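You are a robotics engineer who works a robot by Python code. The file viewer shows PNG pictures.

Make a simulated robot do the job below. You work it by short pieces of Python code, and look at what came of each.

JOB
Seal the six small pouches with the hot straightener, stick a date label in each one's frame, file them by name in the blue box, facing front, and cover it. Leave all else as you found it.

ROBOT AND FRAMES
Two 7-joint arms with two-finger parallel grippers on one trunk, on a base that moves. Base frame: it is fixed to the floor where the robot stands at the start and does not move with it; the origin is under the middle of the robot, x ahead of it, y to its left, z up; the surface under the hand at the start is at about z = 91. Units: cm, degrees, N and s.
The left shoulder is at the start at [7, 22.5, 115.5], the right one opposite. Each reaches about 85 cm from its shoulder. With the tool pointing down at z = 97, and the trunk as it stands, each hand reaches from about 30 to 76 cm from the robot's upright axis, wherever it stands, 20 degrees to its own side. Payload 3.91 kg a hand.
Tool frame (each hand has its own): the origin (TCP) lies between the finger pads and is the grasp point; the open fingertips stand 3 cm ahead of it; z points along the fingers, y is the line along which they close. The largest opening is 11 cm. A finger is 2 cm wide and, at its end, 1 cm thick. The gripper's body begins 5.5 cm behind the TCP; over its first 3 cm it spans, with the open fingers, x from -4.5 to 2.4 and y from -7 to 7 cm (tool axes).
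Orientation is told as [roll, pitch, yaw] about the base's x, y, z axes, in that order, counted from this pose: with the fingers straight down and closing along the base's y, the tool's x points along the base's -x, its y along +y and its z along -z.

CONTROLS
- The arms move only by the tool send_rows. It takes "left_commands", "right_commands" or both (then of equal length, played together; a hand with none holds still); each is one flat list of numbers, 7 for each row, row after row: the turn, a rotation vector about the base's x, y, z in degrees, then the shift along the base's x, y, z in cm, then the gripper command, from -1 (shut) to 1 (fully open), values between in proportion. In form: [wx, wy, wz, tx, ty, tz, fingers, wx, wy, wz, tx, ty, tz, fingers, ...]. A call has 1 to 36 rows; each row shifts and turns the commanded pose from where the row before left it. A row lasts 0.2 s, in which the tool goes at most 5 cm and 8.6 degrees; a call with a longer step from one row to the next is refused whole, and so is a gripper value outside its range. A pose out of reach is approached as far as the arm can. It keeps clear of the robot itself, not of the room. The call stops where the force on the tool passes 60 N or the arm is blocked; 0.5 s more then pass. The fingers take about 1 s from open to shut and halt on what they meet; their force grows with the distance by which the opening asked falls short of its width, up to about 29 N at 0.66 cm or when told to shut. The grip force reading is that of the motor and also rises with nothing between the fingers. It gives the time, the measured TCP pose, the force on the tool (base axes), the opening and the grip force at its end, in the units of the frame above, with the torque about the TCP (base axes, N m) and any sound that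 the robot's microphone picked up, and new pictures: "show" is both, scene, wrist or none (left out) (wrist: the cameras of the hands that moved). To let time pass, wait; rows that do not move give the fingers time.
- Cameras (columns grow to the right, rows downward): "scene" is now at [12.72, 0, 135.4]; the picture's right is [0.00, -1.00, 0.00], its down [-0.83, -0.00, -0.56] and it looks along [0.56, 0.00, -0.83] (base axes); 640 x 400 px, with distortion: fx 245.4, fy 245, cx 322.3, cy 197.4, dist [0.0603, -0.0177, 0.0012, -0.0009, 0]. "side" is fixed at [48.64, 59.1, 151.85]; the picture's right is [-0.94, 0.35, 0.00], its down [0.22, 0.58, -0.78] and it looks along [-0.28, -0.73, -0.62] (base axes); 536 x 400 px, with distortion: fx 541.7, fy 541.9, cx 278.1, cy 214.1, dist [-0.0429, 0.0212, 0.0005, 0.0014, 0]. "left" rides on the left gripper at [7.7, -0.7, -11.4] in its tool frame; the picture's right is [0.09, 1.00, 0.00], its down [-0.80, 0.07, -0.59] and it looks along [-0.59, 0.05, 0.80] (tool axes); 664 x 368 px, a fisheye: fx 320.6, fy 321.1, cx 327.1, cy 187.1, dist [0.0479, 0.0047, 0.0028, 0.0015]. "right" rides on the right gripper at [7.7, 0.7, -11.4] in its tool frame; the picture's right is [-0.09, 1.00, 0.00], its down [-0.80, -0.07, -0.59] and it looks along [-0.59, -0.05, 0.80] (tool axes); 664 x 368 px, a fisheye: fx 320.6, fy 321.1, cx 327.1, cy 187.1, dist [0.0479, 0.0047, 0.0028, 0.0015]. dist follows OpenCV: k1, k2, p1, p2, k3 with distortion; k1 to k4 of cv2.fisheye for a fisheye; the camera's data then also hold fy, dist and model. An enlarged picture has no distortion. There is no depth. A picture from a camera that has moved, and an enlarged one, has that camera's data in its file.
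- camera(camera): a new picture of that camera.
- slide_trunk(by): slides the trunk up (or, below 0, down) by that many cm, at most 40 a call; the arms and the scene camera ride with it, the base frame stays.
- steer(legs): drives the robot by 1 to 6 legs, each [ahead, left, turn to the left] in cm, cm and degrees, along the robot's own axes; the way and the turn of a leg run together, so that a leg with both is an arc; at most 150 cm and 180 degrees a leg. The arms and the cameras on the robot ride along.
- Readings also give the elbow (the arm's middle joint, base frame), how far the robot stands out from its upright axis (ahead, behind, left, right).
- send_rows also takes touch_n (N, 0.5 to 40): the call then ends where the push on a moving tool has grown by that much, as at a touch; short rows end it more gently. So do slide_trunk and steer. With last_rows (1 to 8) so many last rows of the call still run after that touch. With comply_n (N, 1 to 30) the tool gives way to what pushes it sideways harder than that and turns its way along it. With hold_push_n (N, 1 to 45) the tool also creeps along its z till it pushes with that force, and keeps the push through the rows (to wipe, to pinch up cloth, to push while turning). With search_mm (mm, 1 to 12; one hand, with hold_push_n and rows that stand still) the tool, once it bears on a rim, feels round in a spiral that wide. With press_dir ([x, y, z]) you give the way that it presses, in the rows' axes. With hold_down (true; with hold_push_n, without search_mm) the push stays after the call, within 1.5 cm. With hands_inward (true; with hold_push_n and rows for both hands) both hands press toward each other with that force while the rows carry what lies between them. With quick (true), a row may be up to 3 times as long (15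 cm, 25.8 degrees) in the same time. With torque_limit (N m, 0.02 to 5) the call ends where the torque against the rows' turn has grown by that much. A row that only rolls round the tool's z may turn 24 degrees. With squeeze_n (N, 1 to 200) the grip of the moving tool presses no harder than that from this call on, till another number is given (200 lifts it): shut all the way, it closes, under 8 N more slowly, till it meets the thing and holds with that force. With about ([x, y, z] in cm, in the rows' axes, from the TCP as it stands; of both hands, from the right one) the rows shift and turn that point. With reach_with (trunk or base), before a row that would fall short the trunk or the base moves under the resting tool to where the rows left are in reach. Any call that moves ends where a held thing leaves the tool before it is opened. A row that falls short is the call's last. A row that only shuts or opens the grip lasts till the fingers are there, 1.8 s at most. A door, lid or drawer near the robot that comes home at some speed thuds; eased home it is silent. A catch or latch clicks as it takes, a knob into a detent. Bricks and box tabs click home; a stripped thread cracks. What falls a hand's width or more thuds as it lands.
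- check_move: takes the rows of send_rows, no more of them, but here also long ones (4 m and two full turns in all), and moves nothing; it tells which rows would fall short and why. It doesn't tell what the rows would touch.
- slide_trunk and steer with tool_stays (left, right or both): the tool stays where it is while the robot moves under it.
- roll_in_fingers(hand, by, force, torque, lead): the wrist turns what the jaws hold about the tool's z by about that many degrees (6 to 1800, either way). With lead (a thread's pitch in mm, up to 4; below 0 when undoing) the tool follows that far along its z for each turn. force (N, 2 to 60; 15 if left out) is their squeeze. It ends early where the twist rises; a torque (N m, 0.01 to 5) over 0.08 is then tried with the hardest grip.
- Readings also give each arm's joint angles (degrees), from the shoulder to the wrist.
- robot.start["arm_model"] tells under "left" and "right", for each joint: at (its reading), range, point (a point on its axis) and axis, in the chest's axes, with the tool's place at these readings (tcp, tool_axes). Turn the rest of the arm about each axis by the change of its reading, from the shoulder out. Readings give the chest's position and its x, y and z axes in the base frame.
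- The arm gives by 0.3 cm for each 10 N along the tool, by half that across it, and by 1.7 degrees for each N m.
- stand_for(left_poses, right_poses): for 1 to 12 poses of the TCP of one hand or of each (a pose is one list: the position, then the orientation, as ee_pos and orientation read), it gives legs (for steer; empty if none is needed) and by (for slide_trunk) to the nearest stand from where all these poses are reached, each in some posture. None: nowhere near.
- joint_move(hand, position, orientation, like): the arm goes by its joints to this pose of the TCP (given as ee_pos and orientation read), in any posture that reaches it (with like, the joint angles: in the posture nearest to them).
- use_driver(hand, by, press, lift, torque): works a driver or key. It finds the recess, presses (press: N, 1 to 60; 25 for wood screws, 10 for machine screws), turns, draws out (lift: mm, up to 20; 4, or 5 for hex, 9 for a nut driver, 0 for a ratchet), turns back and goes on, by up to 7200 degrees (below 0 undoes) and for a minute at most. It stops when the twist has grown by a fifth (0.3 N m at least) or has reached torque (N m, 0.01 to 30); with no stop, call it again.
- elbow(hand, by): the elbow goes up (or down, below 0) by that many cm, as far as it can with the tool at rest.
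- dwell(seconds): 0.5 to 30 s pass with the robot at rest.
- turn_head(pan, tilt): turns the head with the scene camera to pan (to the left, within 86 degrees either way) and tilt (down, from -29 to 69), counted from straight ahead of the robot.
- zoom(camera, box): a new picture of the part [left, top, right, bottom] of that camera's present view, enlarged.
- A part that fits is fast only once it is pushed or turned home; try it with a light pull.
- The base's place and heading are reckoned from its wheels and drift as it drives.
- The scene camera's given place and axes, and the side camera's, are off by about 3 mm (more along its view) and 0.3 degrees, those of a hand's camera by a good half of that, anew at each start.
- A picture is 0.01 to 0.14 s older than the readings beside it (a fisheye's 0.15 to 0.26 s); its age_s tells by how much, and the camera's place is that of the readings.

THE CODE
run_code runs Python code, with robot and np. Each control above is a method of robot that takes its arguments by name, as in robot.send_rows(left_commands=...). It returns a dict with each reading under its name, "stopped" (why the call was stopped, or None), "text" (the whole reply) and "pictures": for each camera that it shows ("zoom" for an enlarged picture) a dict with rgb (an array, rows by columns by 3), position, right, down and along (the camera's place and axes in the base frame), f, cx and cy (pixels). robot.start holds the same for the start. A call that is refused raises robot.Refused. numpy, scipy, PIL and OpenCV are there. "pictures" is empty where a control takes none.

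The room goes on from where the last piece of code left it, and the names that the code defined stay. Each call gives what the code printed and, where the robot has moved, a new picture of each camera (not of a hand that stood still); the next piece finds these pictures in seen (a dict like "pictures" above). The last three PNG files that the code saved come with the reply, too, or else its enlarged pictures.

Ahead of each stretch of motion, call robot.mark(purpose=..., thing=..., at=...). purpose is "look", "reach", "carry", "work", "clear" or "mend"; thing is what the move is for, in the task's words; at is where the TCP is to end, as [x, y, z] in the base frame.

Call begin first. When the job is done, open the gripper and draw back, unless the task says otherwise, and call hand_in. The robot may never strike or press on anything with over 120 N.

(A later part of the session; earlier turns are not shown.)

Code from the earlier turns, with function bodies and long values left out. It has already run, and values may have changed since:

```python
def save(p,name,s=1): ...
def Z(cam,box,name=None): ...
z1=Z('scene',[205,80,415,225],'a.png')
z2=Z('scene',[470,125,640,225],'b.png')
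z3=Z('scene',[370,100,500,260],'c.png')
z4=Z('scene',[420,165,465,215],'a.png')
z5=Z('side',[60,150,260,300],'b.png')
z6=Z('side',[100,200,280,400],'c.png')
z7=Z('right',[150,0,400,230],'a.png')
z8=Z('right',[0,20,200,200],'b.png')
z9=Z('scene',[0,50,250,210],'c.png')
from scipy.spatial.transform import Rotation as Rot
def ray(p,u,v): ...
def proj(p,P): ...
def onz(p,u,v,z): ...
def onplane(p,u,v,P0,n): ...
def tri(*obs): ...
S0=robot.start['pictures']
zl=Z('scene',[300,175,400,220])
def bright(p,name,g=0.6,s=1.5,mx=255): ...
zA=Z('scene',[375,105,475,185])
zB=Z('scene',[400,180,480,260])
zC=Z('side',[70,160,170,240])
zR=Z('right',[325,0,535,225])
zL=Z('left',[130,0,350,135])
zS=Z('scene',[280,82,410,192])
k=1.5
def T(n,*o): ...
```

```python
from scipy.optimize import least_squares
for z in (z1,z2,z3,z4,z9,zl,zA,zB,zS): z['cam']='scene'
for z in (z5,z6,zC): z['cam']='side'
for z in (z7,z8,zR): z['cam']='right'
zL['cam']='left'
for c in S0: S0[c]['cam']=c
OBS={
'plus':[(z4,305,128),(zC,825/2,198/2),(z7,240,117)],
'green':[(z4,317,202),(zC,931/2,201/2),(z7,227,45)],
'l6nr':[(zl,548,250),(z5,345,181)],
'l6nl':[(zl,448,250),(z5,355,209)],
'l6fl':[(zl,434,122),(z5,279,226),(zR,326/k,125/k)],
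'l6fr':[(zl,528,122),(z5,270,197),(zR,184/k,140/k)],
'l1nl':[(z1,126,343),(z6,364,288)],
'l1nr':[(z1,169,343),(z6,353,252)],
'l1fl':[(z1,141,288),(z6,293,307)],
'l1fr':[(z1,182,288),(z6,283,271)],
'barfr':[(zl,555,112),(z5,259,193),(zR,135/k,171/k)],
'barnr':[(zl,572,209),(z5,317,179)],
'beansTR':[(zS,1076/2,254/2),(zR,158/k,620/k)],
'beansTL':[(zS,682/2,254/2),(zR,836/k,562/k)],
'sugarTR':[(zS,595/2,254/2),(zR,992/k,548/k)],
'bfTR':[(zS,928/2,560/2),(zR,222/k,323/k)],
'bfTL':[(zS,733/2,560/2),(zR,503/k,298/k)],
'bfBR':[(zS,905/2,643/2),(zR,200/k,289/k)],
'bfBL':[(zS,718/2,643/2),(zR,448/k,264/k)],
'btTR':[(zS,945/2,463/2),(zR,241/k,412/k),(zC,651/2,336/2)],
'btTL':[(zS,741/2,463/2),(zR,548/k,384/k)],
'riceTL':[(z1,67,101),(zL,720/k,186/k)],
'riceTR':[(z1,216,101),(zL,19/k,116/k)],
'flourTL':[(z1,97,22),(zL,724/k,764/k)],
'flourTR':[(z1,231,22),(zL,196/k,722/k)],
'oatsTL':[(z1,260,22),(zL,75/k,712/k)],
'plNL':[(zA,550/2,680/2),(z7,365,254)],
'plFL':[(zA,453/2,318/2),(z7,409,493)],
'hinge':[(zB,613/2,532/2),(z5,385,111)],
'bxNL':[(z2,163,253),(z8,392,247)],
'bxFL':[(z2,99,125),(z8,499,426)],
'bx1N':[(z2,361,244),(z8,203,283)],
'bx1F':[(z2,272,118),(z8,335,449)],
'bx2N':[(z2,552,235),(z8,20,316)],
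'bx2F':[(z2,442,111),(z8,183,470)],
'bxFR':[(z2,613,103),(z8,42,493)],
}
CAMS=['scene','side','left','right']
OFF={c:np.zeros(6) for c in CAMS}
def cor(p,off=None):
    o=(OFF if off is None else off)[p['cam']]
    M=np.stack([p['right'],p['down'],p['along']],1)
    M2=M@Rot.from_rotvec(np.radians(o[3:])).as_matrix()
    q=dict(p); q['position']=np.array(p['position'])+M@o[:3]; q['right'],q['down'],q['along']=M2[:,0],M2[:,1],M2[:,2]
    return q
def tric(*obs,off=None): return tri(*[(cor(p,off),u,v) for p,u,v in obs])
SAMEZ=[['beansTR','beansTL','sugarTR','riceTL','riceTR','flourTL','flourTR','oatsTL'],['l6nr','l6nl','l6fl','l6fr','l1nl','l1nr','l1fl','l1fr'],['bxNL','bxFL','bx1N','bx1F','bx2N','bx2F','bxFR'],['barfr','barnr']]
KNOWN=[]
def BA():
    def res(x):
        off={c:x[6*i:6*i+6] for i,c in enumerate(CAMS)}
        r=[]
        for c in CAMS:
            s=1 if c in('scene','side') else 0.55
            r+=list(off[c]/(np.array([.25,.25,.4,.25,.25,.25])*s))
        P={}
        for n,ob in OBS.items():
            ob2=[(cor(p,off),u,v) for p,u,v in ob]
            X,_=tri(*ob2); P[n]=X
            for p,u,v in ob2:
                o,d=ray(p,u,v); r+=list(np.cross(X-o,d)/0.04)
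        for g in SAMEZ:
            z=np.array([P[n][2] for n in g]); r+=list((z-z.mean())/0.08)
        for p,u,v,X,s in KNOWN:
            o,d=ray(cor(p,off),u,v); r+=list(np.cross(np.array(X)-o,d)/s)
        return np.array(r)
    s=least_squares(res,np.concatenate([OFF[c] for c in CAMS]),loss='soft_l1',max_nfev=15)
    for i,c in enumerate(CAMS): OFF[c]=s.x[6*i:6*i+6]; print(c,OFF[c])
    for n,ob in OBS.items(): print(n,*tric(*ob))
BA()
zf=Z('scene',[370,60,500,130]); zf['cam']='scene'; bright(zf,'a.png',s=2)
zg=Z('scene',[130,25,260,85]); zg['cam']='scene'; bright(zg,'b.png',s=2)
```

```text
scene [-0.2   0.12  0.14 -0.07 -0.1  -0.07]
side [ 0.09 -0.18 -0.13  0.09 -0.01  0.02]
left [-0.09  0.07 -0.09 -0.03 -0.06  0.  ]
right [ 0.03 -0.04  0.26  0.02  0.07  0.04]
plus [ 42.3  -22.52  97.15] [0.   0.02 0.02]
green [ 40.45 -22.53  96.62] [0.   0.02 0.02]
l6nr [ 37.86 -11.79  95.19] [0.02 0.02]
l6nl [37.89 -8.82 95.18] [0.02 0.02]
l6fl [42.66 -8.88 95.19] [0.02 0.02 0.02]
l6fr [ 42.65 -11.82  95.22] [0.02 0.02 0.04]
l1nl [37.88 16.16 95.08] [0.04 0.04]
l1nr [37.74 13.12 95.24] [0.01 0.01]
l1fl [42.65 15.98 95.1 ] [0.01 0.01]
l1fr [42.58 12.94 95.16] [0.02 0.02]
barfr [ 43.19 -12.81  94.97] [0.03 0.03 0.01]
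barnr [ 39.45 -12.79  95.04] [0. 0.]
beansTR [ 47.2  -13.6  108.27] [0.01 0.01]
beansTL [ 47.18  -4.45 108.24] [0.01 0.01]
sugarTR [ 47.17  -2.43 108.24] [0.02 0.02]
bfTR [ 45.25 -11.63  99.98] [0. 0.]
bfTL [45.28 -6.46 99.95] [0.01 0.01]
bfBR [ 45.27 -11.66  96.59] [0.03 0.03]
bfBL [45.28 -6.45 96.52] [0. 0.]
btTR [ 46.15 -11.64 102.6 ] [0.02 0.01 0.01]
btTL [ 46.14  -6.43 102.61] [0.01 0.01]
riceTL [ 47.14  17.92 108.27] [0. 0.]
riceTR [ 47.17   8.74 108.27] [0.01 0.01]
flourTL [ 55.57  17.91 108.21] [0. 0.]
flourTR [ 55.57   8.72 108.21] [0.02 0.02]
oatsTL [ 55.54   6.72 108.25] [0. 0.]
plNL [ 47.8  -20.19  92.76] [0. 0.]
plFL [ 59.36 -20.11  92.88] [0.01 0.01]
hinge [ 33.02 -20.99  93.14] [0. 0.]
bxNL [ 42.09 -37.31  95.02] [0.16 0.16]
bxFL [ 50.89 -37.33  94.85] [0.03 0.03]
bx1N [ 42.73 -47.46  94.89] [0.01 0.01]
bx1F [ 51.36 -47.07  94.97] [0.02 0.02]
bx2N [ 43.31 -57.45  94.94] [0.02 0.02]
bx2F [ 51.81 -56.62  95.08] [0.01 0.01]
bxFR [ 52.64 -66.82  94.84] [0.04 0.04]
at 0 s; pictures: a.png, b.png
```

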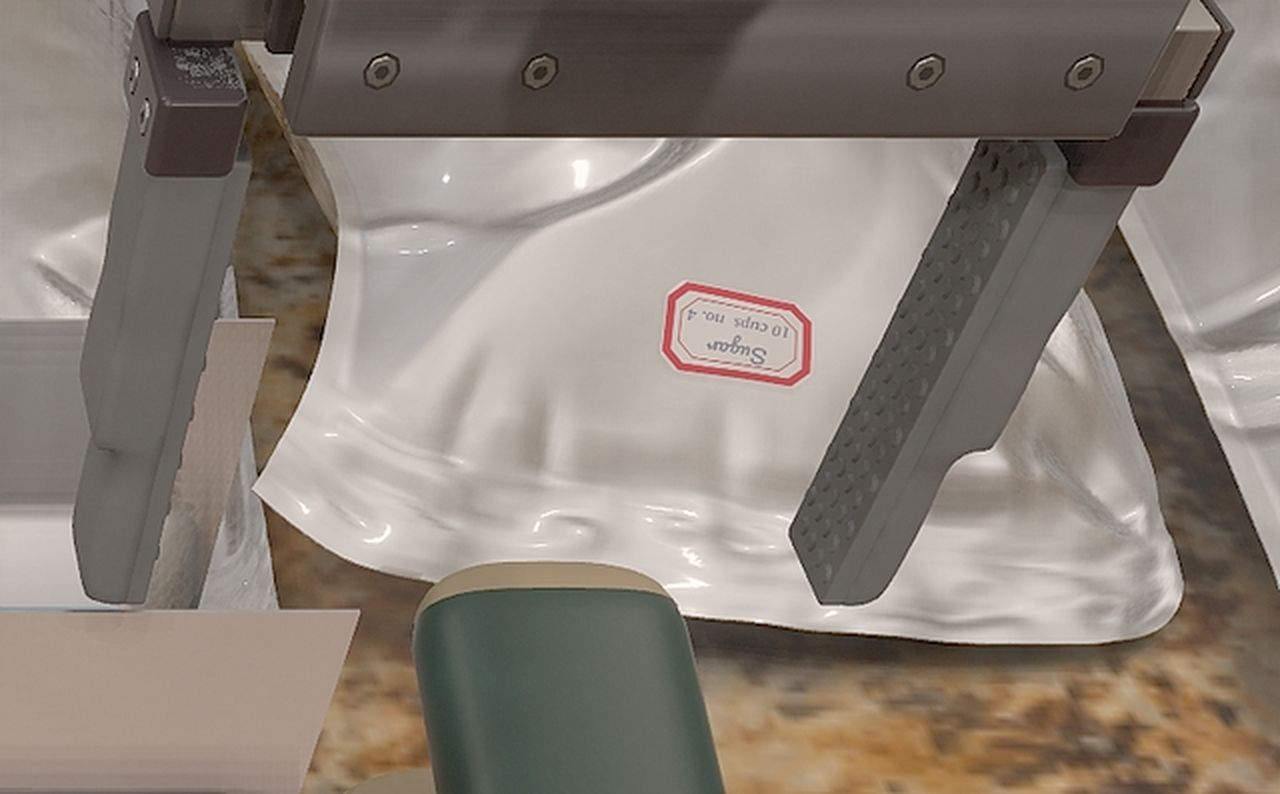

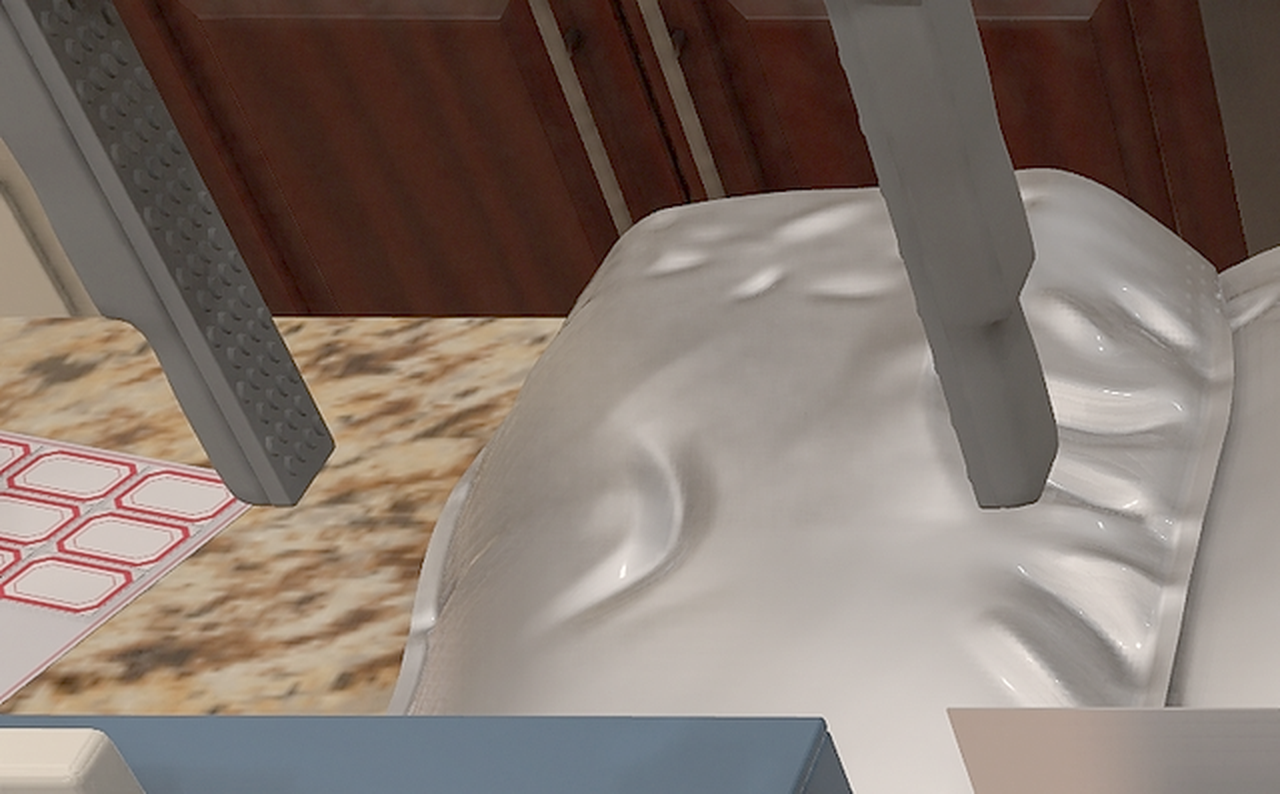

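```python
R0=np.diag([-1.,1,-1])
def RM(o): return Rot.from_euler('xyz',o,degrees=True).as_matrix()@R0
def EU(R): return Rot.from_matrix(R@R0.T).as_euler('xyz',degrees=True)
ST=dict(robot.start)
def pose(h): return np.array(ST[h+'_ee_pos'],float),RM(ST[h+'_orientation'])
pR,RR=pose('right'); pL,RL=pose('left')
for (p,R,z,pts) in ((pR,RR,zf,[((1,-5.5,3),(821,603)),((-1,-5.5,3),(790,533)),((1,5.5,3),(141,603))]),(pL,RL,zg,[((1,5.5,3),(294,505)),((-1,5.5,3),(334,447)),((1,-5.5,3),(980,507))])):
    for t,uv in pts:
        X=p+R@np.array(t); print(t,uv,proj(cor(z),X)[0]*2, R.T@(onplane(cor(z),uv[0]/2,uv[1]/2,X,R[:,2])-p))
print(robot.start['text'][:300])
help(robot.send_rows)
help(robot.check_move)
```

```text
(1, -5.5, 3) (821, 603) [816.18 601.36] [ 1.04 -5.57  3.  ]
(-1, -5.5, 3) (790, 533) [782.24 525.74] [-0.81 -5.58  3.  ]
(1, 5.5, 3) (141, 603) [150.5  600.19] [1.07 5.67 3.  ]
(1, 5.5, 3) (294, 505) [298.47 505.2 ] [1.   5.57 3.  ]
(-1, 5.5, 3) (334, 447) [341.42 440.84] [-0.8   5.55  3.  ]
(1, -5.5, 3) (980, 507) [972.73 504.86] [ 1.07 -5.64  3.  ]
time: 0.0
left_ee_pos: [54.26, 20.98, 116.25]
left_orientation: [-0.1, -0.1, 0.0]
left_ft_force: [-0.1, -0.1, -0.4]
left_moment: [0.02, 0.01, 0.02]
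left_grip_width: 11.01
left_gripper_force: 0.0
left_joint angles: [146.2, 14.7, -142.0, 72.5, -83.8, 59.1, 124.9]
left_elbow: [24.62, 29.0, 138.97]
righ
Help on function call in module __main__:

call(**given)

Help on function call in module __main__:

call(**given)
at 0 s; pictures: none, as the robot has not moved
```

```python
from scipy.interpolate import PchipInterpolator
GR={'left':1.0,'right':1.0}
def g_of(w): return float(np.clip(w/5.5-1,-1,1))
def Rxz(x,z):
    z=np.array(z,float); z/=np.linalg.norm(z); x=np.array(x,float); x-=z*(x@z); x/=np.linalg.norm(x)
    return np.stack([x,np.cross(z,x),z],1)
def rot(ax,deg):
    ax={'x':[1,0,0],'y':[0,1,0],'z':[0,0,1]}.get(ax,ax) if isinstance(ax,str) else ax
    ax=np.array(ax,float); return Rot.from_rotvec(ax/np.linalg.norm(ax)*np.radians(deg)).as_matrix()
def rv(R): return np.degrees(Rot.from_matrix(R).as_rotvec())
def rows(h,keys,start=None,g0=None):
    """keys: (n rows, pos, R, opening cm or None); smooth curve through the keys, eased at both ends"""
    p,R=pose(h) if start is None else start
    g=GR[h] if g0 is None else g0
    t=[0];P=[p];V=[np.zeros(3)];G=[g];Rs=[R]
    for n,q,Q,w in keys:
        t.append(t[-1]+n);P.append(P[-1] if q is None else np.array(q,float));Rs.append(Rs[-1] if Q is None else Q);G.append(G[-1] if w is None else g_of(w))
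    Rm=Rs[len(Rs)//2] if len(Rs)>2 else Rs[0]
    V=[rv(Q@Rm.T) for Q in Rs]
    t=np.array(t,float);Y=np.hstack([P,V])
    from scipy.interpolate import CubicHermiteSpline
    d=PchipInterpolator(t,Y).derivative()(t)
    d[0]=0.45*(Y[1]-Y[0])/(t[1]-t[0]); d[-1]=0.3*(Y[-1]-Y[-2])/(t[-1]-t[-2])
    tt=np.arange(0,int(t[-1])+1);S=CubicHermiteSpline(t,Y,d)(tt);gg=np.interp(tt,t,G)
    out=[]
    for i in range(1,len(tt)):
        Ra=Rot.from_rotvec(np.radians(S[i-1,3:]));Rb=Rot.from_rotvec(np.radians(S[i,3:]))
        out.append(list(np.degrees((Rb*Ra.inv()).as_rotvec()))+list(S[i,:3]-S[i-1,:3])+[gg[i]])
    return np.array(out)
def pad(a,b):
    n=max(len(a),len(b))
    f=lambda r: np.vstack([r]+[[0,0,0,0,0,0,r[-1,6]]]*(n-len(r)))
    return f(a),f(b)
def pack(L,R):
    if L is not None and R is not None: L,R=pad(L,R)
    kw={}
    if L is not None: kw['left_commands']=[float(v) for v in L.ravel()]
    if R is not None: kw['right_commands']=[float(v) for v in R.ravel()]
    return kw
def lim(r): return None if r is None else (len(r),round(np.linalg.norm(r[:,:3],axis=1).max(),1),round(np.linalg.norm(r[:,3:6],axis=1).max(),1))
def chk(L=None,R=None):
    print('rows',lim(L),lim(R)); r=robot.check_move(**pack(L,R)); print(r['text']); return r
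def upd(r,quiet=False):
    for k_,v in r.items():
        if k_!='pictures': ST[k_]=v
    if not quiet:
        print('t',r.get('time'),'stopped:',r['stopped'])
        for h in ('left','right'):
            if h+'_ee_pos' in r: print(' ',h,r[h+'_ee_pos'],r[h+'_orientation'],'F',r[h+'_ft_force'],'M',r[h+'_moment'],'w',r[h+'_grip_width'],'gf',r[h+'_gripper_force'],'q',r.get(h+'_joint angles'))
        for l in r['text'].split('\n'):
            if not l.startswith(('time','left_','right_','trunk travel','stands out','chest','head pan','robot x')): print('  >',l)
    return r
def go(L=None,R=None,quiet=False,**kw):
    r=robot.send_rows(**pack(L,R),**kw)
    if L is not None: GR['left']=L[-1,6]
    if R is not None: GR['right']=R[-1,6]
    return upd(r,quiet)
def Zc(cam,box):
    p=robot.zoom(camera=cam,box=[int(round(b)) for b in box])['pictures']['zoom']; p['cam']=cam; return cor(p)
def C(cam):
    p=robot.camera(camera=cam)['pictures'][cam]; p['cam']=cam; return cor(p)
print('tipL',tric((zA,510/2,128/2),(z7,405,565)),'tipR',tric((zA,770/2,115/2),(z7,271,575)))
for n,(u,v,z) in dict(hl=(177,5,95.4),hr=(285,5,95.4),nl=(208,190,96.2),nr=(328,182,96.2),sl=(201,268,96.8),sr=(360,255,96.8)).items(): print(n,onz(cor(z7),u,v,z))
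print('counter edge',onz(cor(zB),400/2,437/2,91),tric((zB,200/2,437/2),(z5,420,290)))
YS=-22.52; HINGE=np.array([33.02,YS,93.1])
RA=RM([0,0,0]); pA=np.array([39.0,YS,94.5])
L=rows('left',[(9,[43,-4,116.5],RA,8),(6,[39,-21.5,108],RA,6.5),(6,pA,RA,6.5),(10,[39,-19,111],rot('x',-45)@RA,None)])
RB=rot('x',45)@RM([0,0,0])
R=rows('right',[(10,[48.5,-31,122],RB,9),(21,None,None,None),(5,[48.5,-17.3,109.3],RB,9)])
chk(L,R);
```

```text
tipL (array([ 59.37, -19.82,  98.62]), array([0.02, 0.02])) tipR (array([ 58.84, -25.41,  99.38]), array([0.03, 0.03]))
hl [ 39.31 -24.12  95.4 ]
hr [ 39.6 -20.8  95.4]
nl [ 44.38 -24.53  96.2 ]
nr [ 44.49 -20.38  96.2 ]
sl [ 46.75 -25.36  96.8 ]
sr [ 46.8  -19.63  96.8 ]
counter edge [ 36.16 -18.28  91.  ] (array([ 35.74, -13.16,  86.5 ]), array([3.22, 3.22]))
rows (31, np.float64(6.4), np.float64(4.1)) (36, np.float64(6.3), np.float64(5.3))
left hand would fall short: row 12, 13, 14, 15, 16, 17, 18, 19, 20, 21, 22, 23, 24, 25, 26, 27, 28, 29, 30, 31, 32, 33, 34, 35, 36 (row 12: the arm would meet the robot's body; short by 3.1 cm and 0.0 degrees; another posture of the arm reaches the last pose; with reach_with the robot looks for a place from which the rows are in reach)
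right hand would fall short: row 9, 10, 11, 12, 13, 14, 15, 16, 17, 18, 19, 20, 21, 22, 23, 24, 25, 26, 27, 28, 29, 30, 31 (row 9: joint 3, 5 at its end (1 is at the shoulder); short by 0.7 cm and 1.0 degrees; another posture of the arm reaches the last pose; with reach_with the robot looks for a place from which the rows are in reach)
at 0 s; pictures: scene, side
```

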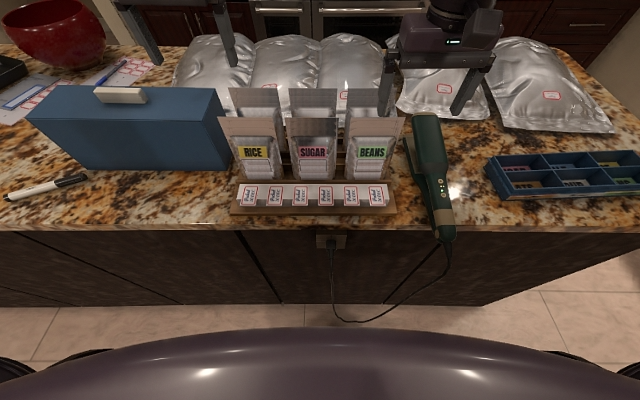

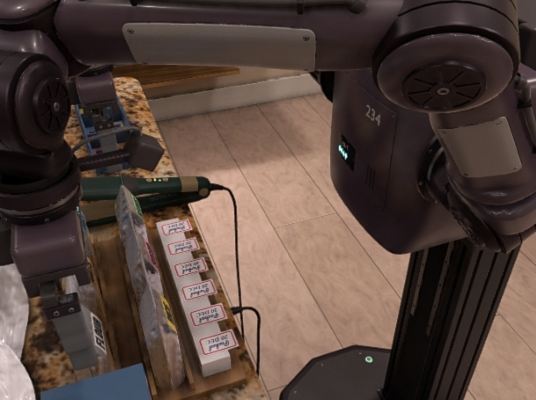

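```python
AM=robot.start['arm_model']
def rodr(a,t):
    K=np.array([[0,-a[2],a[1]],[a[2],0,-a[0]],[-a[1],a[0],0]]); return np.eye(3)+np.sin(t)*K+(1-np.cos(t))*K@K
MD={}
for h in AM:
    m=AM[h]; ax=np.array(m['axis']); ax/=np.linalg.norm(ax,axis=1)[:,None]
    MD[h]=dict(q0=np.array(m['at']),lo=np.array(m['range'])[:,0],hi=np.array(m['range'])[:,1],pt=np.array(m['point']),ax=ax,tcp=np.array(m['tcp']),R=np.array(m['tool_axes']).T)
def chest(): return np.array(ST['chest position'],float),np.array(ST['chest axes'],float).T
def fk(h,q,ch=None):
    m=MD[h]; t,R=chest() if ch is None else ch; t=t.copy(); pts=[];axs=[]
    for i in range(7):
        pts.append(R@m['pt'][i]+t); axs.append(R@m['ax'][i])
        Ri=rodr(m['ax'][i],np.radians(q[i]-m['q0'][i])); t=t+R@(m['pt'][i]-Ri@m['pt'][i]); R=R@Ri
    return R@m['tcp']+t,R@m['R'],np.array(pts),np.array(axs)
def ik(h,p,R,q,ch=None,it=60,mg=0.0):
    m=MD[h]; q=np.array(q,float); lo=m['lo']+mg; hi=m['hi']-mg
    for _ in range(it):
        a,B,pts,axs=fk(h,q,ch); e=np.r_[p-a,20*np.radians(rv(R@B.T))]
        if np.linalg.norm(e)<0.01: break
        J=np.vstack([np.cross(axs,a-pts).T,20*axs.T]); free=np.ones(7,bool)
        for _2 in range(4):
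            Jf=J*free; dq=np.degrees(Jf.T@np.linalg.solve(Jf@Jf.T+1.0*np.eye(6),e))
            bad=((q<=lo+1e-6)&(dq<0))|((q>=hi-1e-6)&(dq>0))
            if not (bad&free).any(): break
            free&=~bad
        dq*=min(1,15/max(1e-9,np.abs(dq).max())); q=np.clip(q+dq,lo,hi)
    a,B,pts,axs=fk(h,q,ch)
    return q,np.linalg.norm(p-a),np.linalg.norm(rv(R@B.T)),pts
def chx(dx=0,dy=0,dz=0,yaw=0):
    t,R=chest(); return t+np.array([dx,dy,dz]),rot('z',yaw)@R
def sim(h,seq,q=None,ch=None,show=True,start=None):
    q=np.array(ST[h+'_joint angles'] if q is None else q,float); p,R,_,_=fk(h,q,ch); worst=0
    for P,Q in seq:
        P=np.array(P,float); n=int(max(np.linalg.norm(P-p)/3,np.linalg.norm(rv(Q@R.T))/6,1))+1; v=rv(Q@R.T); w=0
        for i in range(1,n+1):
            q,ep,er,pts=ik(h,p+(P-p)*i/n,Rot.from_rotvec(np.radians(v*i/n)).as_matrix()@R,q,ch,it=25); w=max(w,ep+er/3)
        p,R=P,Q; worst=max(worst,w)
        if show: print(h,P,EU(Q).round(0),'q',q.round(0),'err %.1f worst %.1f'%(ep+er/3,w),'elbow',pts[3].round(0),'wrist',pts[5].round(0))
    return q,worst
def alls(h,p,R,ch=None,n=40):
    m=MD[h]; rng=np.random.default_rng(0); out=[]
    for i in range(n):
        q,ep,er,pts=ik(h,np.array(p,float),R,rng.uniform(m['lo'],m['hi']),ch,it=80)
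        if ep<0.1 and er<0.3: out.append((q,pts[3]))
    out.sort(key=lambda o:(np.sign(o[0][5]),o[1][2]))
    return out
print(fk('left',ST['left_joint angles'])[0],fk('right',ST['right_joint angles'])[0])
for name,h,p,R in (('A left','left',pA,RA),('B right use','right',[47.2,-14,107],RM([0,0,90])),('B right ho','right',[48.5,-17.3,109.3],RB)):
    print(name)
    for q,e in alls(h,p,R,n=25): print('  ',q.round(0),e.round(0))
```

```text
[ 53.8   21.02 116.43] [ 47.5  -15.48 111.87]
A left
B right use
   [ 133.   30. -114.   99.  -84.   36.   63.] [ 27. -36. 133.]
   [ 156.   15. -147.  105.  -44.   52.   80.] [ 21. -29. 142.]
B right ho
   [ 139.   59. -129.  104.  -45.   53.  156.] [ 19. -48. 127.]
   [ 147.   56. -142.  105.  -33.   55.  162.] [ 18. -47. 130.]
   [-31. 125.  35. 106. -30.  56. 163.] [ 18. -46. 130.]
   [-24. 131.  22. 107. -13.  57. 172.] [ 17. -45. 133.]
   [ -20.  144.    5.  106.   17.   57. -172.] [ 17. -40. 138.]
   [ -20.  144.    5.  106.   17.   57. -172.] [ 17. -40. 138.]
   [ -20.  147.    3.  106.   23.   57. -169.] [ 18. -39. 138.]
   [ -20.  147.    2.  106.   24.   57. -169.] [ 18. -39. 139.]
at 0 s; pictures: none, as the robot has not moved
```

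```python
def P6(p,R): return [float(v) for v in list(p)+list(EU(R))]
def SF(L=None,R=None):
    kw={}
    if L: kw['left_poses']=[P6(*a) for a in L]
    if R: kw['right_poses']=[P6(*a) for a in R]
    r=robot.stand_for(**kw); print(r['text'] if isinstance(r,dict) and 'text' in r else r); return r
RLab=Rxz([0,1,0],[1,0,0]); RLab2=Rxz([0,-1,0],[1,0,0])
print(EU(RLab))
for y in (14.6,4.6,-10.3):
    print(y); SF(L=[([36.2,y,95.15],RLab)]); SF(R=[([36.2,y,95.15],RLab2)])
print('all'); SF(L=[([36.2,y,95.15],RLab) for y in (14.6,4.6,-10.3)]+[([33,y,95.15],RLab) for y in (14.6,-10.3)])
for dx,dz in ((0,0),(0,15),(0,25),(-10,0),(-10,15),(-20,0),(-20,15)):
    for y in (14.6,-10.3):
        s=alls('left',[36.2,y,95.15],RLab,ch=chx(dx,0,dz),n=14)
        print(dx,dz,y,[(q.round(0).tolist(),e.round(0).tolist()) for q,e in s[::max(1,len(s)//2)]][:3])
```

```text
[ 90.   0. -90.]
14.6
legs: []
by: 10.0
legs: [[-7.5, 7.5, 0.0]]
by: 0.0
4.6
legs: []
by: 10.0
legs: []
by: 10.0
-10.3
legs: []
by: 10.0
legs: []
by: 10.0
all
legs: []
by: 10.0
0 0 14.6 [([-4.0, 46.0, -79.0, 142.0, 83.0, -5.0, -95.0], [6.0, 43.0, 93.0]), ([-3.0, 46.0, -80.0, 142.0, 83.0, -5.0, -95.0], [6.0, 43.0, 93.0]), ([-33.0, 35.0, -49.0, 144.0, 57.0, 1.0, -99.0], [-6.0, 39.0, 94.0])]
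0 0 -10.3 [([-16.0, -10.0, -74.0, 108.0, 67.0, 10.0, -118.0], [-1.0, 15.0, 87.0]), ([-46.0, -22.0, -58.0, 112.0, 29.0, 23.0, -134.0], [-12.0, 10.0, 96.0]), ([-48.0, -23.0, -57.0, 113.0, 26.0, 24.0, -136.0], [-12.0, 9.0, 97.0])]
0 15 14.6 [([-13.0, 39.0, -69.0, 112.0, 75.0, 4.0, -72.0], [2.0, 40.0, 106.0]), ([-53.0, -23.0, 1.0, 118.0, -20.0, 22.0, -111.0], [-14.0, 11.0, 112.0])]
0 15 -10.3 [([-36.0, -20.0, -45.0, 89.0, 31.0, 34.0, -114.0], [-8.0, 11.0, 107.0]), ([-40.0, -23.0, -40.0, 90.0, 22.0, 36.0, -119.0], [-9.0, 10.0, 109.0]), ([-40.0, -23.0, -40.0, 90.0, 22.0, 36.0, -119.0], [-9.0, 10.0, 109.0])]
0 25 14.6 [([-42.0, -9.0, -5.0, 96.0, -3.0, 35.0, -102.0], [-11.0, 18.0, 117.0]), ([-40.0, -23.0, 11.0, 95.0, -28.0, 32.0, -116.0], [-9.0, 11.0, 118.0])]
0 25 -10.3 [([45.0, -21.0, -134.0, 59.0, -55.0, -115.0, 96.0], [25.0, 11.0, 120.0]), ([-26.0, -23.0, -36.0, 65.0, 34.0, 45.0, -100.0], [-3.0, 10.0, 115.0]), ([-26.0, -23.0, -36.0, 65.0, 34.0, 45.0, -100.0], [-3.0, 10.0, 115.0])]
-10 0 14.6 [([-32.0, 1.0, -21.0, 134.0, 18.0, -10.0, -104.0], [-17.0, 22.0, 89.0]), ([-39.0, -23.0, -10.0, 135.0, -6.0, -9.0, -114.0], [-19.0, 10.0, 93.0])]
-10 0 -10.3 [([69.0, 0.0, -100.0, 101.0, -56.0, -115.0, 64.0], [25.0, 21.0, 105.0]), ([-19.0, -23.0, -53.0, 103.0, 43.0, 8.0, -123.0], [-11.0, 9.0, 90.0])]
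-10 15 14.6 [([-32.0, -2.0, -14.0, 110.0, 11.0, 12.0, -96.0], [-17.0, 21.0, 104.0]), ([-34.0, -23.0, 3.0, 110.0, -15.0, 12.0, -111.0], [-17.0, 11.0, 106.0])]
-10 15 -10.3 [([19.0, -7.0, -90.0, 67.0, 84.0, -18.0, -72.0], [7.0, 17.0, 103.0]), ([-1.0, -11.0, -62.0, 74.0, 63.0, 9.0, -87.0], [-3.0, 15.0, 101.0]), ([-19.0, -23.0, -39.0, 80.0, 34.0, 25.0, -109.0], [-10.0, 10.0, 104.0])]
-20 0 14.6 [([-12.0, -4.0, -14.0, 119.0, 14.0, -17.0, -101.0], [-17.0, 20.0, 86.0]), ([-15.0, -23.0, -4.0, 119.0, -2.0, -16.0, -113.0], [-18.0, 11.0, 88.0])]
-20 0 -10.3 [([4.0, -23.0, -45.0, 88.0, 47.0, -2.0, -111.0], [-10.0, 9.0, 89.0]), ([45.0, -3.0, -92.0, 79.0, 84.0, -45.0, -79.0], [8.0, 19.0, 95.0])]
-20 15 14.6 [([55.0, 30.0, -125.0, 85.0, 84.0, -45.0, -37.0], [8.0, 36.0, 114.0]), ([-14.0, -16.0, 0.0, 96.0, -4.0, 7.0, -106.0], [-18.0, 14.0, 102.0]), ([-14.0, -23.0, 8.0, 96.0, -13.0, 7.0, -112.0], [-18.0, 11.0, 103.0])]
-20 15 -10.3 [([36.0, -9.0, -99.0, 50.0, 75.0, -37.0, -51.0], [4.0, 16.0, 107.0]), ([4.0, -23.0, -38.0, 63.0, 42.0, 17.0, -96.0], [-10.0, 10.0, 104.0]), ([4.0, -23.0, -38.0, 63.0, 42.0, 17.0, -96.0], [-10.0, 10.0, 104.0])]
at 0 s; pictures: scene, side
```

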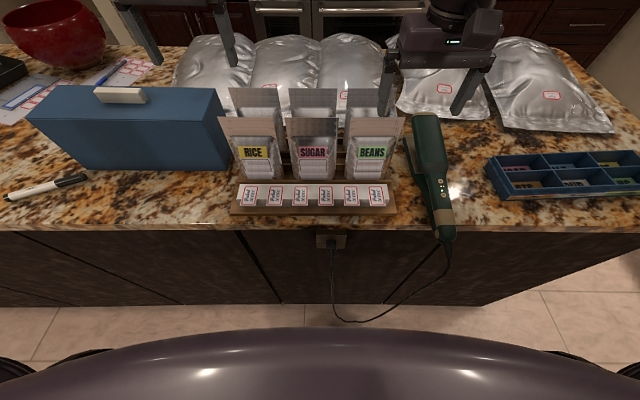

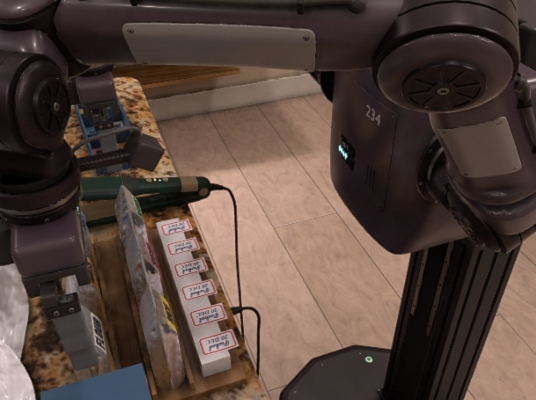

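```python
# straightener frame: origin at hinge axis middle, columns a (to tip), w, u (lower arm frame)
ALPHA=10.8
RA_s=rot('y',-20)@RM([0,0,0]); pA_s=np.array([5.5,0,1.5])
def Bgrip(sB,depth=2.0,al=ALPHA/2):
    Rb=rot('y',-al); return Rb@np.array([sB,-depth,0]),Rb@Rxz([1,0,0],[0,-1,0])
def comp(F,G): return F[0]+F[1]@G[0],F[1]@G[1]
def inv(F): return -F[1].T@F[0],F[1].T
F0=(HINGE,np.eye(3))
Ag=comp(F0,(pA_s,RA_s)); print(Ag[0],Ag[1][:,2])
def HO(c,psi,rho):
    R=rot('z',psi)@rot('x',rho); return np.array(c,float)-R@np.array([15,0,0]),R
def use(xr,yc,d=2.5,tilt=0):
    R=rot('x',-tilt)@Rxz([0,1,0],[0,0,-1])
    c=np.array([xr,yc,108.25-d+2.37]); return c+R@np.array([15.5-20.55,0,2.0]),R
for dz in (0,10,18):
  ch=chx(0,0,dz)
  for psi,rho in ((0,45),(30,45),(45,35)):
    print('--- dz',dz,psi,rho)
    F=HO([47,-10,120],psi,rho)
    A1=comp(F,(pA_s,RA_s)); B1=comp(F,Bgrip(15.5))
    sim('right',[(Ag[0]-10*Ag[1][:,2],Ag[1]),Ag,(Ag[0]+[0,0,12],Ag[1]),A1],ch=ch)
    sim('left',[(B1[0]-9*B1[1][:,2],B1[1]),B1,use(47.2,-9),use(55.6,-9),use(55.6,13.3,tilt=6)],ch=ch,q=np.array(ST['left_joint angles'])-[0,0,0,0,0,0,120])
```

```text
ight [ 37.5  -11.06 121.06] [ 47. -14. -14.] q [ 54.  59. -12. 139. -84.  15. 172.] err 1.0 worst 1.0 elbow [ 21. -48. 118.] wrist [ 31. -24. 133.]
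left [ 47.43  -6.08 125.98] [ 45.   4. 176.] q [ 128.   32. -106.   99.  -34.   41.    3.] err 0.0 worst 0.0 elbow [ 28.  37. 142.] wrist [ 47.   7. 139.]
left [ 47.43 -12.45 119.62] [ 45.   4. 176.] q [ 121.   22. -107.   97.  -30.   31.    4.] err 0.0 worst 0.0 elbow [ 32.  32. 140.] wrist [ 47.   1. 133.]
left [ 47.2  -14.05 106.12] [  0.   0. -90.] q [ 114.  -18. -111.   62.  -75.   33.   80.] err 0.0 worst 0.0 elbow [ 33.  11. 136.] wrist [ 47. -14. 125.]
left [ 55.6  -14.05 106.12] [  0.   0. -90.] q [ 115.  -23. -129.   48.  -62.   48.   77.] err 2.3 worst 2.3 elbow [ 32.   9. 136.] wrist [ 55. -12. 125.]
left [ 55.6    8.07 106.66] [  0.  -6. -90.] q [ 126.   13. -134.   84.  -52.   40.   72.] err 0.0 worst 0.3 elbow [ 32.  28. 142.] wrist [ 56.  10. 126.]
--- dz 10 30 45
right [ 35.1  -22.52 104.  ] [  0. -20.   0.] q [ 110.   68. -101.  144.  -84.   -7.  165.] err 1.6 worst 1.6 elbow [ 19. -50. 130.] wrist [ 30. -23. 122.]
right [ 38.52 -22.52  94.6 ] [  0. -20.   0.] q [  88.   67. -102.  134.  -72.  -28.  153.] err 0.0 worst 0.2 elbow [ 20. -49. 125.] wrist [ 32. -23. 112.]
right [ 38.52 -22.52 106.6 ] [  0. -20.   0.] q [ 116.   67. -102.  140.  -84.   -4.  163.] err 0.0 worst 0.0 elbow [ 20. -49. 131.] wrist [ 32. -23. 124.]
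right [ 39.3  -15.67 121.06] [ 47. -14.  16.] q [117.  76. -92. 121. -62.  49. 138.] err 0.0 worst 0.0 elbow [ 15. -51. 130.] wrist [ 40. -30. 134.]
left [ 45.41  -6.39 125.98] [  45.    4. -154.] q [ 136.   32. -105.  114.  -41.   16.   35.] err 0.0 worst 0.0 elbow [ 26.  37. 144.] wrist [ 39.   5. 139.]
left [ 48.6  -11.9  119.62] [  45.    4. -154.] q [ 128.   21. -108.  107.  -35.    8.   34.] err 0.0 worst 0.0 elbow [ 30.  31. 143.] wrist [ 42.  -0. 133.]
left [ 47.2  -14.05 106.12] [  0.   0. -90.] q [ 116.  -18. -113.   63.  -73.   36.   82.] err 0.0 worst 0.0 elbow [ 33.  11. 137.] wrist [ 47. -14. 125.]
left [ 55.6  -14.05 106.12] [  0.   0. -90.] q [ 115.  -23. -129.   48.  -62.   48.   77.] err 2.3 worst 2.3 elbow [ 32.   9. 136.] wrist [ 55. -12. 125.]
left [ 55.6    8.07 106.66] [  0.  -6. -90.] q [ 126.   13. -134.   84.  -52.   40.   72.] err 0.0 worst 0.3 elbow [ 32.  28. 142.] wrist [ 56.  10. 126.]
--- dz 10 45 35
right [ 35.1  -22.52 104.  ] [  0. -20.   0.] q [ 110.   68. -101.  144.  -84.   -7.  165.] err 1.6 worst 1.6 elbow [ 19. -50. 130.] wrist [ 30. -23. 122.]
right [ 38.52 -22.52  94.6 ] [  0. -20.   0.] q [  88.   67. -102.  134.  -72.  -28.  153.] err 0.0 worst 0.2 elbow [ 20. -49. 125.] wrist [ 32. -23. 112.]
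right [ 38.52 -22.52 106.6 ] [  0. -20.   0.] q [ 116.   67. -102.  140.  -84.   -4.  163.] err 0.0 worst 0.0 elbow [ 20. -49. 131.] wrist [ 32. -23. 124.]
right [ 40.89 -17.33 121.23] [ 37. -16.  33.] q [121.  65. -94. 110. -78.  52. 111.] err 0.0 worst 0.0 elbow [ 20. -49. 133.] wrist [ 44. -29. 136.]
left [ 43.84  -6.23 125.21] [  55.    4. -138.] q [ 140.   33. -105.  127.  -42.   -5.   55.] err 0.0 worst 0.0 elbow [ 25.  37. 145.] wrist [ 33.   5. 136.]
left [ 49.05 -11.45 120.05] [  55.    4. -138.] q [ 130.   20. -110.  114.  -36.  -12.   49.] err 0.0 worst 0.0 elbow [ 30.  31. 144.] wrist [ 38.  -0. 131.]
left [ 47.2  -14.05 106.12] [  0.   0. -90.] q [ 116.  -18. -113.   63.  -72.   36.   82.] err 0.0 worst 0.0 elbow [ 33.  11. 137.] wrist [ 47. -14. 125.]
left [ 55.6  -14.05 106.12] [  0.   0. -90.] q [ 115.  -23. -129.   48.  -62.   48.   77.] err 2.3 worst 2.3 elbow [ 32.   9. 136.] wrist [ 55. -12. 125.]
left [ 55.6    8.07 106.66] [  0.  -6. -90.] q [ 126.   13. -134.   84.  -52.   40.   72.] err 0.0 worst 0.3 elbow [ 32.  28. 142.] wrist [ 56.  10. 126.]
--- dz 18 0 45
right [ 35.1  -22.52 104.  ] [  0. -20.   0.] q [ 125.   61. -140.  143.  -60.  -24.  162.] err 0.0 worst 0.0 elbow [ 21. -48. 141.] wrist [ 29. -23. 122.]
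right [ 38.52 -22.52  94.6 ] [  0. -20.   0.] q [ 106.   53. -143.  127.  -41.  -32.  151.] err 0.0 worst 0.0 elbow [ 26. -46. 137.] wrist [ 32. -23. 112.]
right [ 38.52 -22.52 106.6 ] [  0. -20.   0.] q [ 128.   59. -136.  139.  -62.  -16.  162.] err 0.0 worst 0.0 elbow [ 21. -48. 142.] wrist [ 32. -23. 124.]
right [ 37.5  -11.06 121.06] [ 47. -14. -14.] q [ 97.  83. -83. 144. -48.  10. 168.] err 0.4 worst 0.4 elbow [ 13. -52. 134.] wrist [ 31. -24. 134.]
left [ 47.43  -6.08 125.98] [ 45.   4. 176.] q [ 122.   32. -111.  104.  -29.   32.   -0.] err 0.0 worst 0.0 elbow [ 30.  37. 147.] wrist [ 47.   7. 139.]
left [ 47.43 -12.45 119.62] [ 45.   4. 176.] q [ 114.   21. -112.   99.  -25.   24.    0.] err 0.0 worst 0.0 elbow [ 34.  32. 145.] wrist [ 47.   1. 133.]
left [ 47.2  -14.05 106.12] [  0.   0. -90.] q [ 103.  -18. -113.   61.  -72.   24.   80.] err 0.0 worst 0.0 elbow [ 34.  11. 139.] wrist [ 47. -14. 125.]
left [ 55.6  -14.05 106.12] [  0.   0. -90.] q [ 101.  -23. -122.   42.  -67.   33.   70.] err 2.3 worst 2.3 elbow [ 34.   9. 138.] wrist [ 54. -12. 125.]
left [ 55.6    8.07 106.66] [  0.  -6. -90.] q [ 110.   17. -124.   80.  -60.   26.   65.] err 0.0 worst 0.3 elbow [ 35.  29. 142.] wrist [ 56.  10. 126.]
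--- dz 18 30 45
right [ 35.1  -22.52 104.  ] [  0. -20.   0.] q [ 125.   61. -140.  143.  -60.  -24.  162.] err 0.0 worst 0.0 elbow [ 21. -48. 141.] wrist [ 29. -23. 122.]
right [ 38.52 -22.52  94.6 ] [  0. -20.   0.] q [ 106.   53. -143.  127.  -41.  -32.  151.] err 0.0 worst 0.0 elbow [ 26. -46. 137.] wrist [ 32. -23. 112.]
right [ 38.52 -22.52 106.6 ] [  0. -20.   0.] q [ 128.   59. -136.  139.  -62.  -16.  162.] err 0.0 worst 0.0 elbow [ 21. -48. 142.] wrist [ 32. -23. 124.]
right [ 39.3  -15.67 121.06] [ 47. -14.  16.] q [ 136.   76. -128.  125.  -47.   43.  134.] err 0.0 worst 0.0 elbow [ 14. -51. 139.] wrist [ 40. -30. 134.]
left [ 45.41  -6.39 125.98] [  45.    4. -154.] q [ 129.   32. -110.  119.  -35.    5.   32.] err 0.0 worst 0.0 elbow [ 28.  37. 150.] wrist [ 39.   5. 139.]
left [ 48.6  -11.9  119.62] [  45.    4. -154.] q [ 120.   19. -113.  109.  -30.   -2.   30.] err 0.0 worst 0.0 elbow [ 33.  31. 147.] wrist [ 42.  -0. 133.]
left [ 47.2  -14.05 106.12] [  0.   0. -90.] q [ 104.  -19. -114.   62.  -70.   25.   82.] err 0.0 worst 0.0 elbow [ 34.  11. 140.] wrist [ 47. -14. 125.]
left [ 55.6  -14.05 106.12] [  0.   0. -90.] q [ 101.  -23. -122.   42.  -67.   33.   70.] err 2.3 worst 2.3 elbow [ 34.   9. 138.] wrist [ 54. -12. 125.]
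left [ 55.6    8.07 106.66] [  0.  -6. -90.] q [ 110.   17. -124.   80.  -60.   26.   65.] err 0.0 worst 0.3 elbow [ 35.  29. 142.] wrist [ 56.  10. 126.]
--- dz 18 45 35
right [ 35.1  -22.52 104.  ] [  0. -20.   0.] q [ 125.   61. -140.  143.  -60.  -24.  162.] err 0.0 worst 0.0 elbow [ 21. -48. 141.] wrist [ 29. -23. 122.]
right [ 38.52 -22.52  94.6 ] [  0. -20.   0.] q [ 106.   53. -143.  127.  -41.  -32.  151.] err 0.0 worst 0.0 elbow [ 26. -46. 137.] wrist [ 32. -23. 112.]
right [ 38.52 -22.52 106.6 ] [  0. -20.   0.] q [ 128.   59. -136.  139.  -62.  -16.  162.] err 0.0 worst 0.0 elbow [ 21. -48. 142.] wrist [ 32. -23. 124.]
right [ 40.89 -17.33 121.23] [ 37. -16.  33.] q [ 136.   65. -128.  116.  -55.   49.  115.] err 0.0 worst 0.0 elbow [ 18. -49. 143.] wrist [ 44. -29. 136.]
left [ 43.84  -6.23 125.21] [  55.    4. -138.] q [ 131.   30. -111.  130.  -37.  -19.   50.] err 0.0 worst 0.0 elbow [ 28.  36. 151.] wrist [ 33.   5. 136.]
left [ 49.05 -11.45 120.05] [  55.    4. -138.] q [ 121.   18. -116.  115.  -29.  -23.   44.] err 0.0 worst 0.0 elbow [ 32.  30. 148.] wrist [ 38.  -0. 131.]
left [ 47.2  -14.05 106.12] [  0.   0. -90.] q [ 104.  -18. -113.   61.  -71.   25.   81.] err 0.0 worst 0.0 elbow [ 34.  11. 139.] wrist [ 47. -14. 125.]
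left [ 55.6  -14.05 106.12] [  0.   0. -90.] q [ 101.  -23. -122.   42.  -67.   33.   70.] err 2.3 worst 2.3 elbow [ 34.   9. 138.] wrist [ 54. -12. 125.]
left [ 55.6    8.07 106.66] [  0.  -6. -90.] q [ 110.   17. -124.   80.  -60.   26.   65.] err 0.0 worst 0.3 elbow [ 35.  29. 142.] wrist [ 56.  10. 126.]
at 0 s; pictures: none, as the robot has not moved
```

```python
for dz,inc in ((12,15),(16,15),(12,5)):
    RA_s=rot('y',-inc)@RM([0,0,0]); Ag=comp(F0,(pA_s,RA_s))
    ch=chx(0,-7,dz); print('--- dz',dz,inc)
    F=HO([48,-14,120],35,40)
    A1=comp(F,(pA_s,RA_s)); B1=comp(F,Bgrip(15.5))
    sim('right',[(Ag[0]-8*Ag[1][:,2],Ag[1]),Ag,(Ag[0]+[0,0,8],Ag[1]),A1],ch=ch)
    sim('left',[([50,5,128],RM([0,0,-80])),(B1[0]-9*B1[1][:,2],B1[1]),B1,use(47.2,-9),use(55.6,-9),use(55.6,13.3,tilt=6)],ch=ch)
print(tric((S0['scene']|{'cam':'scene'},332,247),(S0['side']|{'cam':'side'},236,310)))
```

```text
--- dz 12 15
right [ 36.45 -22.52 102.33] [  0. -15.   0.] q [ 95.  53. -94. 137. -84. -12. 172.] err 1.4 worst 1.4 elbow [ 27. -52. 129.] wrist [ 32. -24. 121.]
right [ 38.52 -22.52  94.6 ] [  0. -15.   0.] q [ 84.  48. -99. 127. -78. -26. 167.] err 0.0 worst 0.6 elbow [ 28. -51. 125.] wrist [ 34. -23. 113.]
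right [ 38.52 -22.52 102.6 ] [  0. -15.   0.] q [ 97.  50. -96. 133. -84. -11. 172.] err 0.5 worst 0.5 elbow [ 28. -51. 130.] wrist [ 34. -23. 121.]
right [ 40.77 -20.24 121.15] [ 41. -11.  25.] q [104.  63. -80. 113. -74.  46. 127.] err 0.0 worst 0.0 elbow [ 22. -55. 132.] wrist [ 44. -33. 135.]
left [ 50.   5. 128.] [  0.   0. -80.] q [ 154.    9. -141.   86.  -64.   65.   73.] err 0.0 worst 0.0 elbow [ 21.  19. 154.] wrist [ 50.   5. 147.]
left [ 45.82 -10.13 125.62] [  50.    4. -148.] q [ 151.   34. -127.  124.  -21.    9.   43.] err 0.0 worst 0.0 elbow [ 20.  31. 150.] wrist [ 37.   2. 138.]
left [ 49.77 -15.78 119.83] [  50.    4. -148.] q [ 139.   20. -127.  114.  -17.    1.   42.] err 0.0 worst 0.0 elbow [ 27.  24. 149.] wrist [ 41.  -4. 132.]
left [ 47.2  -14.05 106.12] [  0.   0. -90.] q [ 124.   -8. -125.   84.  -53.   38.   94.] err 0.0 worst 0.0 elbow [ 32.  10. 143.] wrist [ 47. -14. 125.]
left [ 55.6  -14.05 106.12] [  0.   0. -90.] q [ 119.  -16. -136.   61.  -52.   49.   83.] err 0.0 worst 0.0 elbow [ 33.   6. 140.] wrist [ 56. -14. 125.]
left [ 55.6    8.07 106.66] [  0.  -6. -90.] q [ 128.   19. -143.   88.  -46.   39.   69.] err 0.0 worst 0.0 elbow [ 31.  24. 144.] wrist [ 56.  10. 126.]
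--- dz 16 15
right [ 36.45 -22.52 102.33] [  0. -15.   0.] q [ 86.  51. -94. 134. -84. -21. 172.] err 0.6 worst 0.6 elbow [ 28. -51. 130.] wrist [ 32. -23. 121.]
right [ 38.52 -22.52  94.6 ] [  0. -15.   0.] q [  77.   48. -100.  123.  -73.  -32.  162.] err 0.0 worst 0.0 elbow [ 28. -51. 126.] wrist [ 34. -23. 113.]
right [ 38.52 -22.52 102.6 ] [  0. -15.   0.] q [ 87.  49. -94. 130. -84. -20. 171.] err 0.0 worst 0.0 elbow [ 28. -51. 130.] wrist [ 34. -23. 121.]
right [ 40.77 -20.24 121.15] [ 41. -11.  25.] q [ 95.  64. -76. 115. -73.  41. 125.] err 0.0 worst 0.0 elbow [ 22. -56. 133.] wrist [ 44. -33. 135.]
left [ 50.   5. 128.] [  0.   0. -80.] q [ 151.   13. -138.   91.  -61.   58.   77.] err 0.0 worst 0.0 elbow [ 23.  21. 157.] wrist [ 50.   5. 147.]
left [ 45.82 -10.13 125.62] [  50.    4. -148.] q [ 147.   33. -129.  126.  -19.    3.   40.] err 0.0 worst 0.0 elbow [ 22.  30. 153.] wrist [ 37.   2. 138.]
left [ 49.77 -15.78 119.83] [  50.    4. -148.] q [ 135.   19. -129.  114.  -14.   -4.   39.] err 0.0 worst 0.0 elbow [ 29.  24. 151.] wrist [ 41.  -4. 132.]
left [ 47.2  -14.05 106.12] [  0.   0. -90.] q [ 119.   -8. -125.   83.  -53.   33.   93.] err 0.0 worst 0.0 elbow [ 33.  10. 145.] wrist [ 47. -14. 125.]
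left [ 55.6  -14.05 106.12] [  0.   0. -90.] q [ 113.  -17. -136.   59.  -52.   45.   82.] err 0.0 worst 0.0 elbow [ 34.   6. 142.] wrist [ 56. -14. 125.]
left [ 55.6    8.07 106.66] [  0.  -6. -90.] q [ 123.   20. -142.   88.  -45.   35.   68.] err 0.0 worst 0.0 elbow [ 32.  25. 146.] wrist [ 56.  10. 126.]
--- dz 12 5
right [ 37.82 -22.52 102.57] [ 0. -5.  0.] q [ 112.   45. -111.  129.  -76.    4.  172.] err 0.0 worst 0.0 elbow [ 28. -49. 135.] wrist [ 36. -23. 121.]
right [ 38.52 -22.52  94.6 ] [ 0. -5.  0.] q [ 102.   42. -118.  123.  -68.   -8.  168.] err 0.0 worst 0.0 elbow [ 30. -48. 132.] wrist [ 37. -23. 114.]
right [ 38.52 -22.52 102.6 ] [ 0. -5.  0.] q [ 112.   45. -111.  127.  -75.    4.  171.] err 0.0 worst 0.0 elbow [ 28. -49. 135.] wrist [ 37. -23. 122.]
right [ 40.77 -20.24 121.15] [40. -4. 32.] q [ 121.   54. -101.  106.  -74.   57.  122.] err 0.0 worst 0.0 elbow [ 24. -53. 137.] wrist [ 46. -31. 136.]
left [ 50.   5. 128.] [  0.   0. -80.] q [ 154.    9. -141.   86.  -64.   65.   73.] err 0.0 worst 0.0 elbow [ 21.  19. 154.] wrist [ 50.   5. 147.]
left [ 45.82 -10.13 125.62] [  50.    4. -148.] q [ 151.   34. -127.  124.  -21.    9.   43.] err 0.0 worst 0.0 elbow [ 20.  31. 150.] wrist [ 37.   2. 138.]
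left [ 49.77 -15.78 119.83] [  50.    4. -148.] q [ 139.   20. -127.  114.  -17.    1.   42.] err 0.0 worst 0.0 elbow [ 27.  24. 149.] wrist [ 41.  -4. 132.]
left [ 47.2  -14.05 106.12] [  0.   0. -90.] q [ 124.   -8. -125.   84.  -53.   38.   94.] err 0.0 worst 0.0 elbow [ 32.  10. 143.] wrist [ 47. -14. 125.]
left [ 55.6  -14.05 106.12] [  0.   0. -90.] q [ 119.  -16. -136.   61.  -52.   49.   83.] err 0.0 worst 0.0 elbow [ 33.   6. 140.] wrist [ 56. -14. 125.]
left [ 55.6    8.07 106.66] [  0.  -6. -90.] q [ 128.   19. -143.   88.  -46.   39.   69.] err 0.0 worst 0.0 elbow [ 31.  24. 144.] wrist [ 56.  10. 126.]
(array([34.09, -1.47, 82.37]), array([0.71, 0.71]))
at 0 s; pictures: none, as the robot has not moved
```

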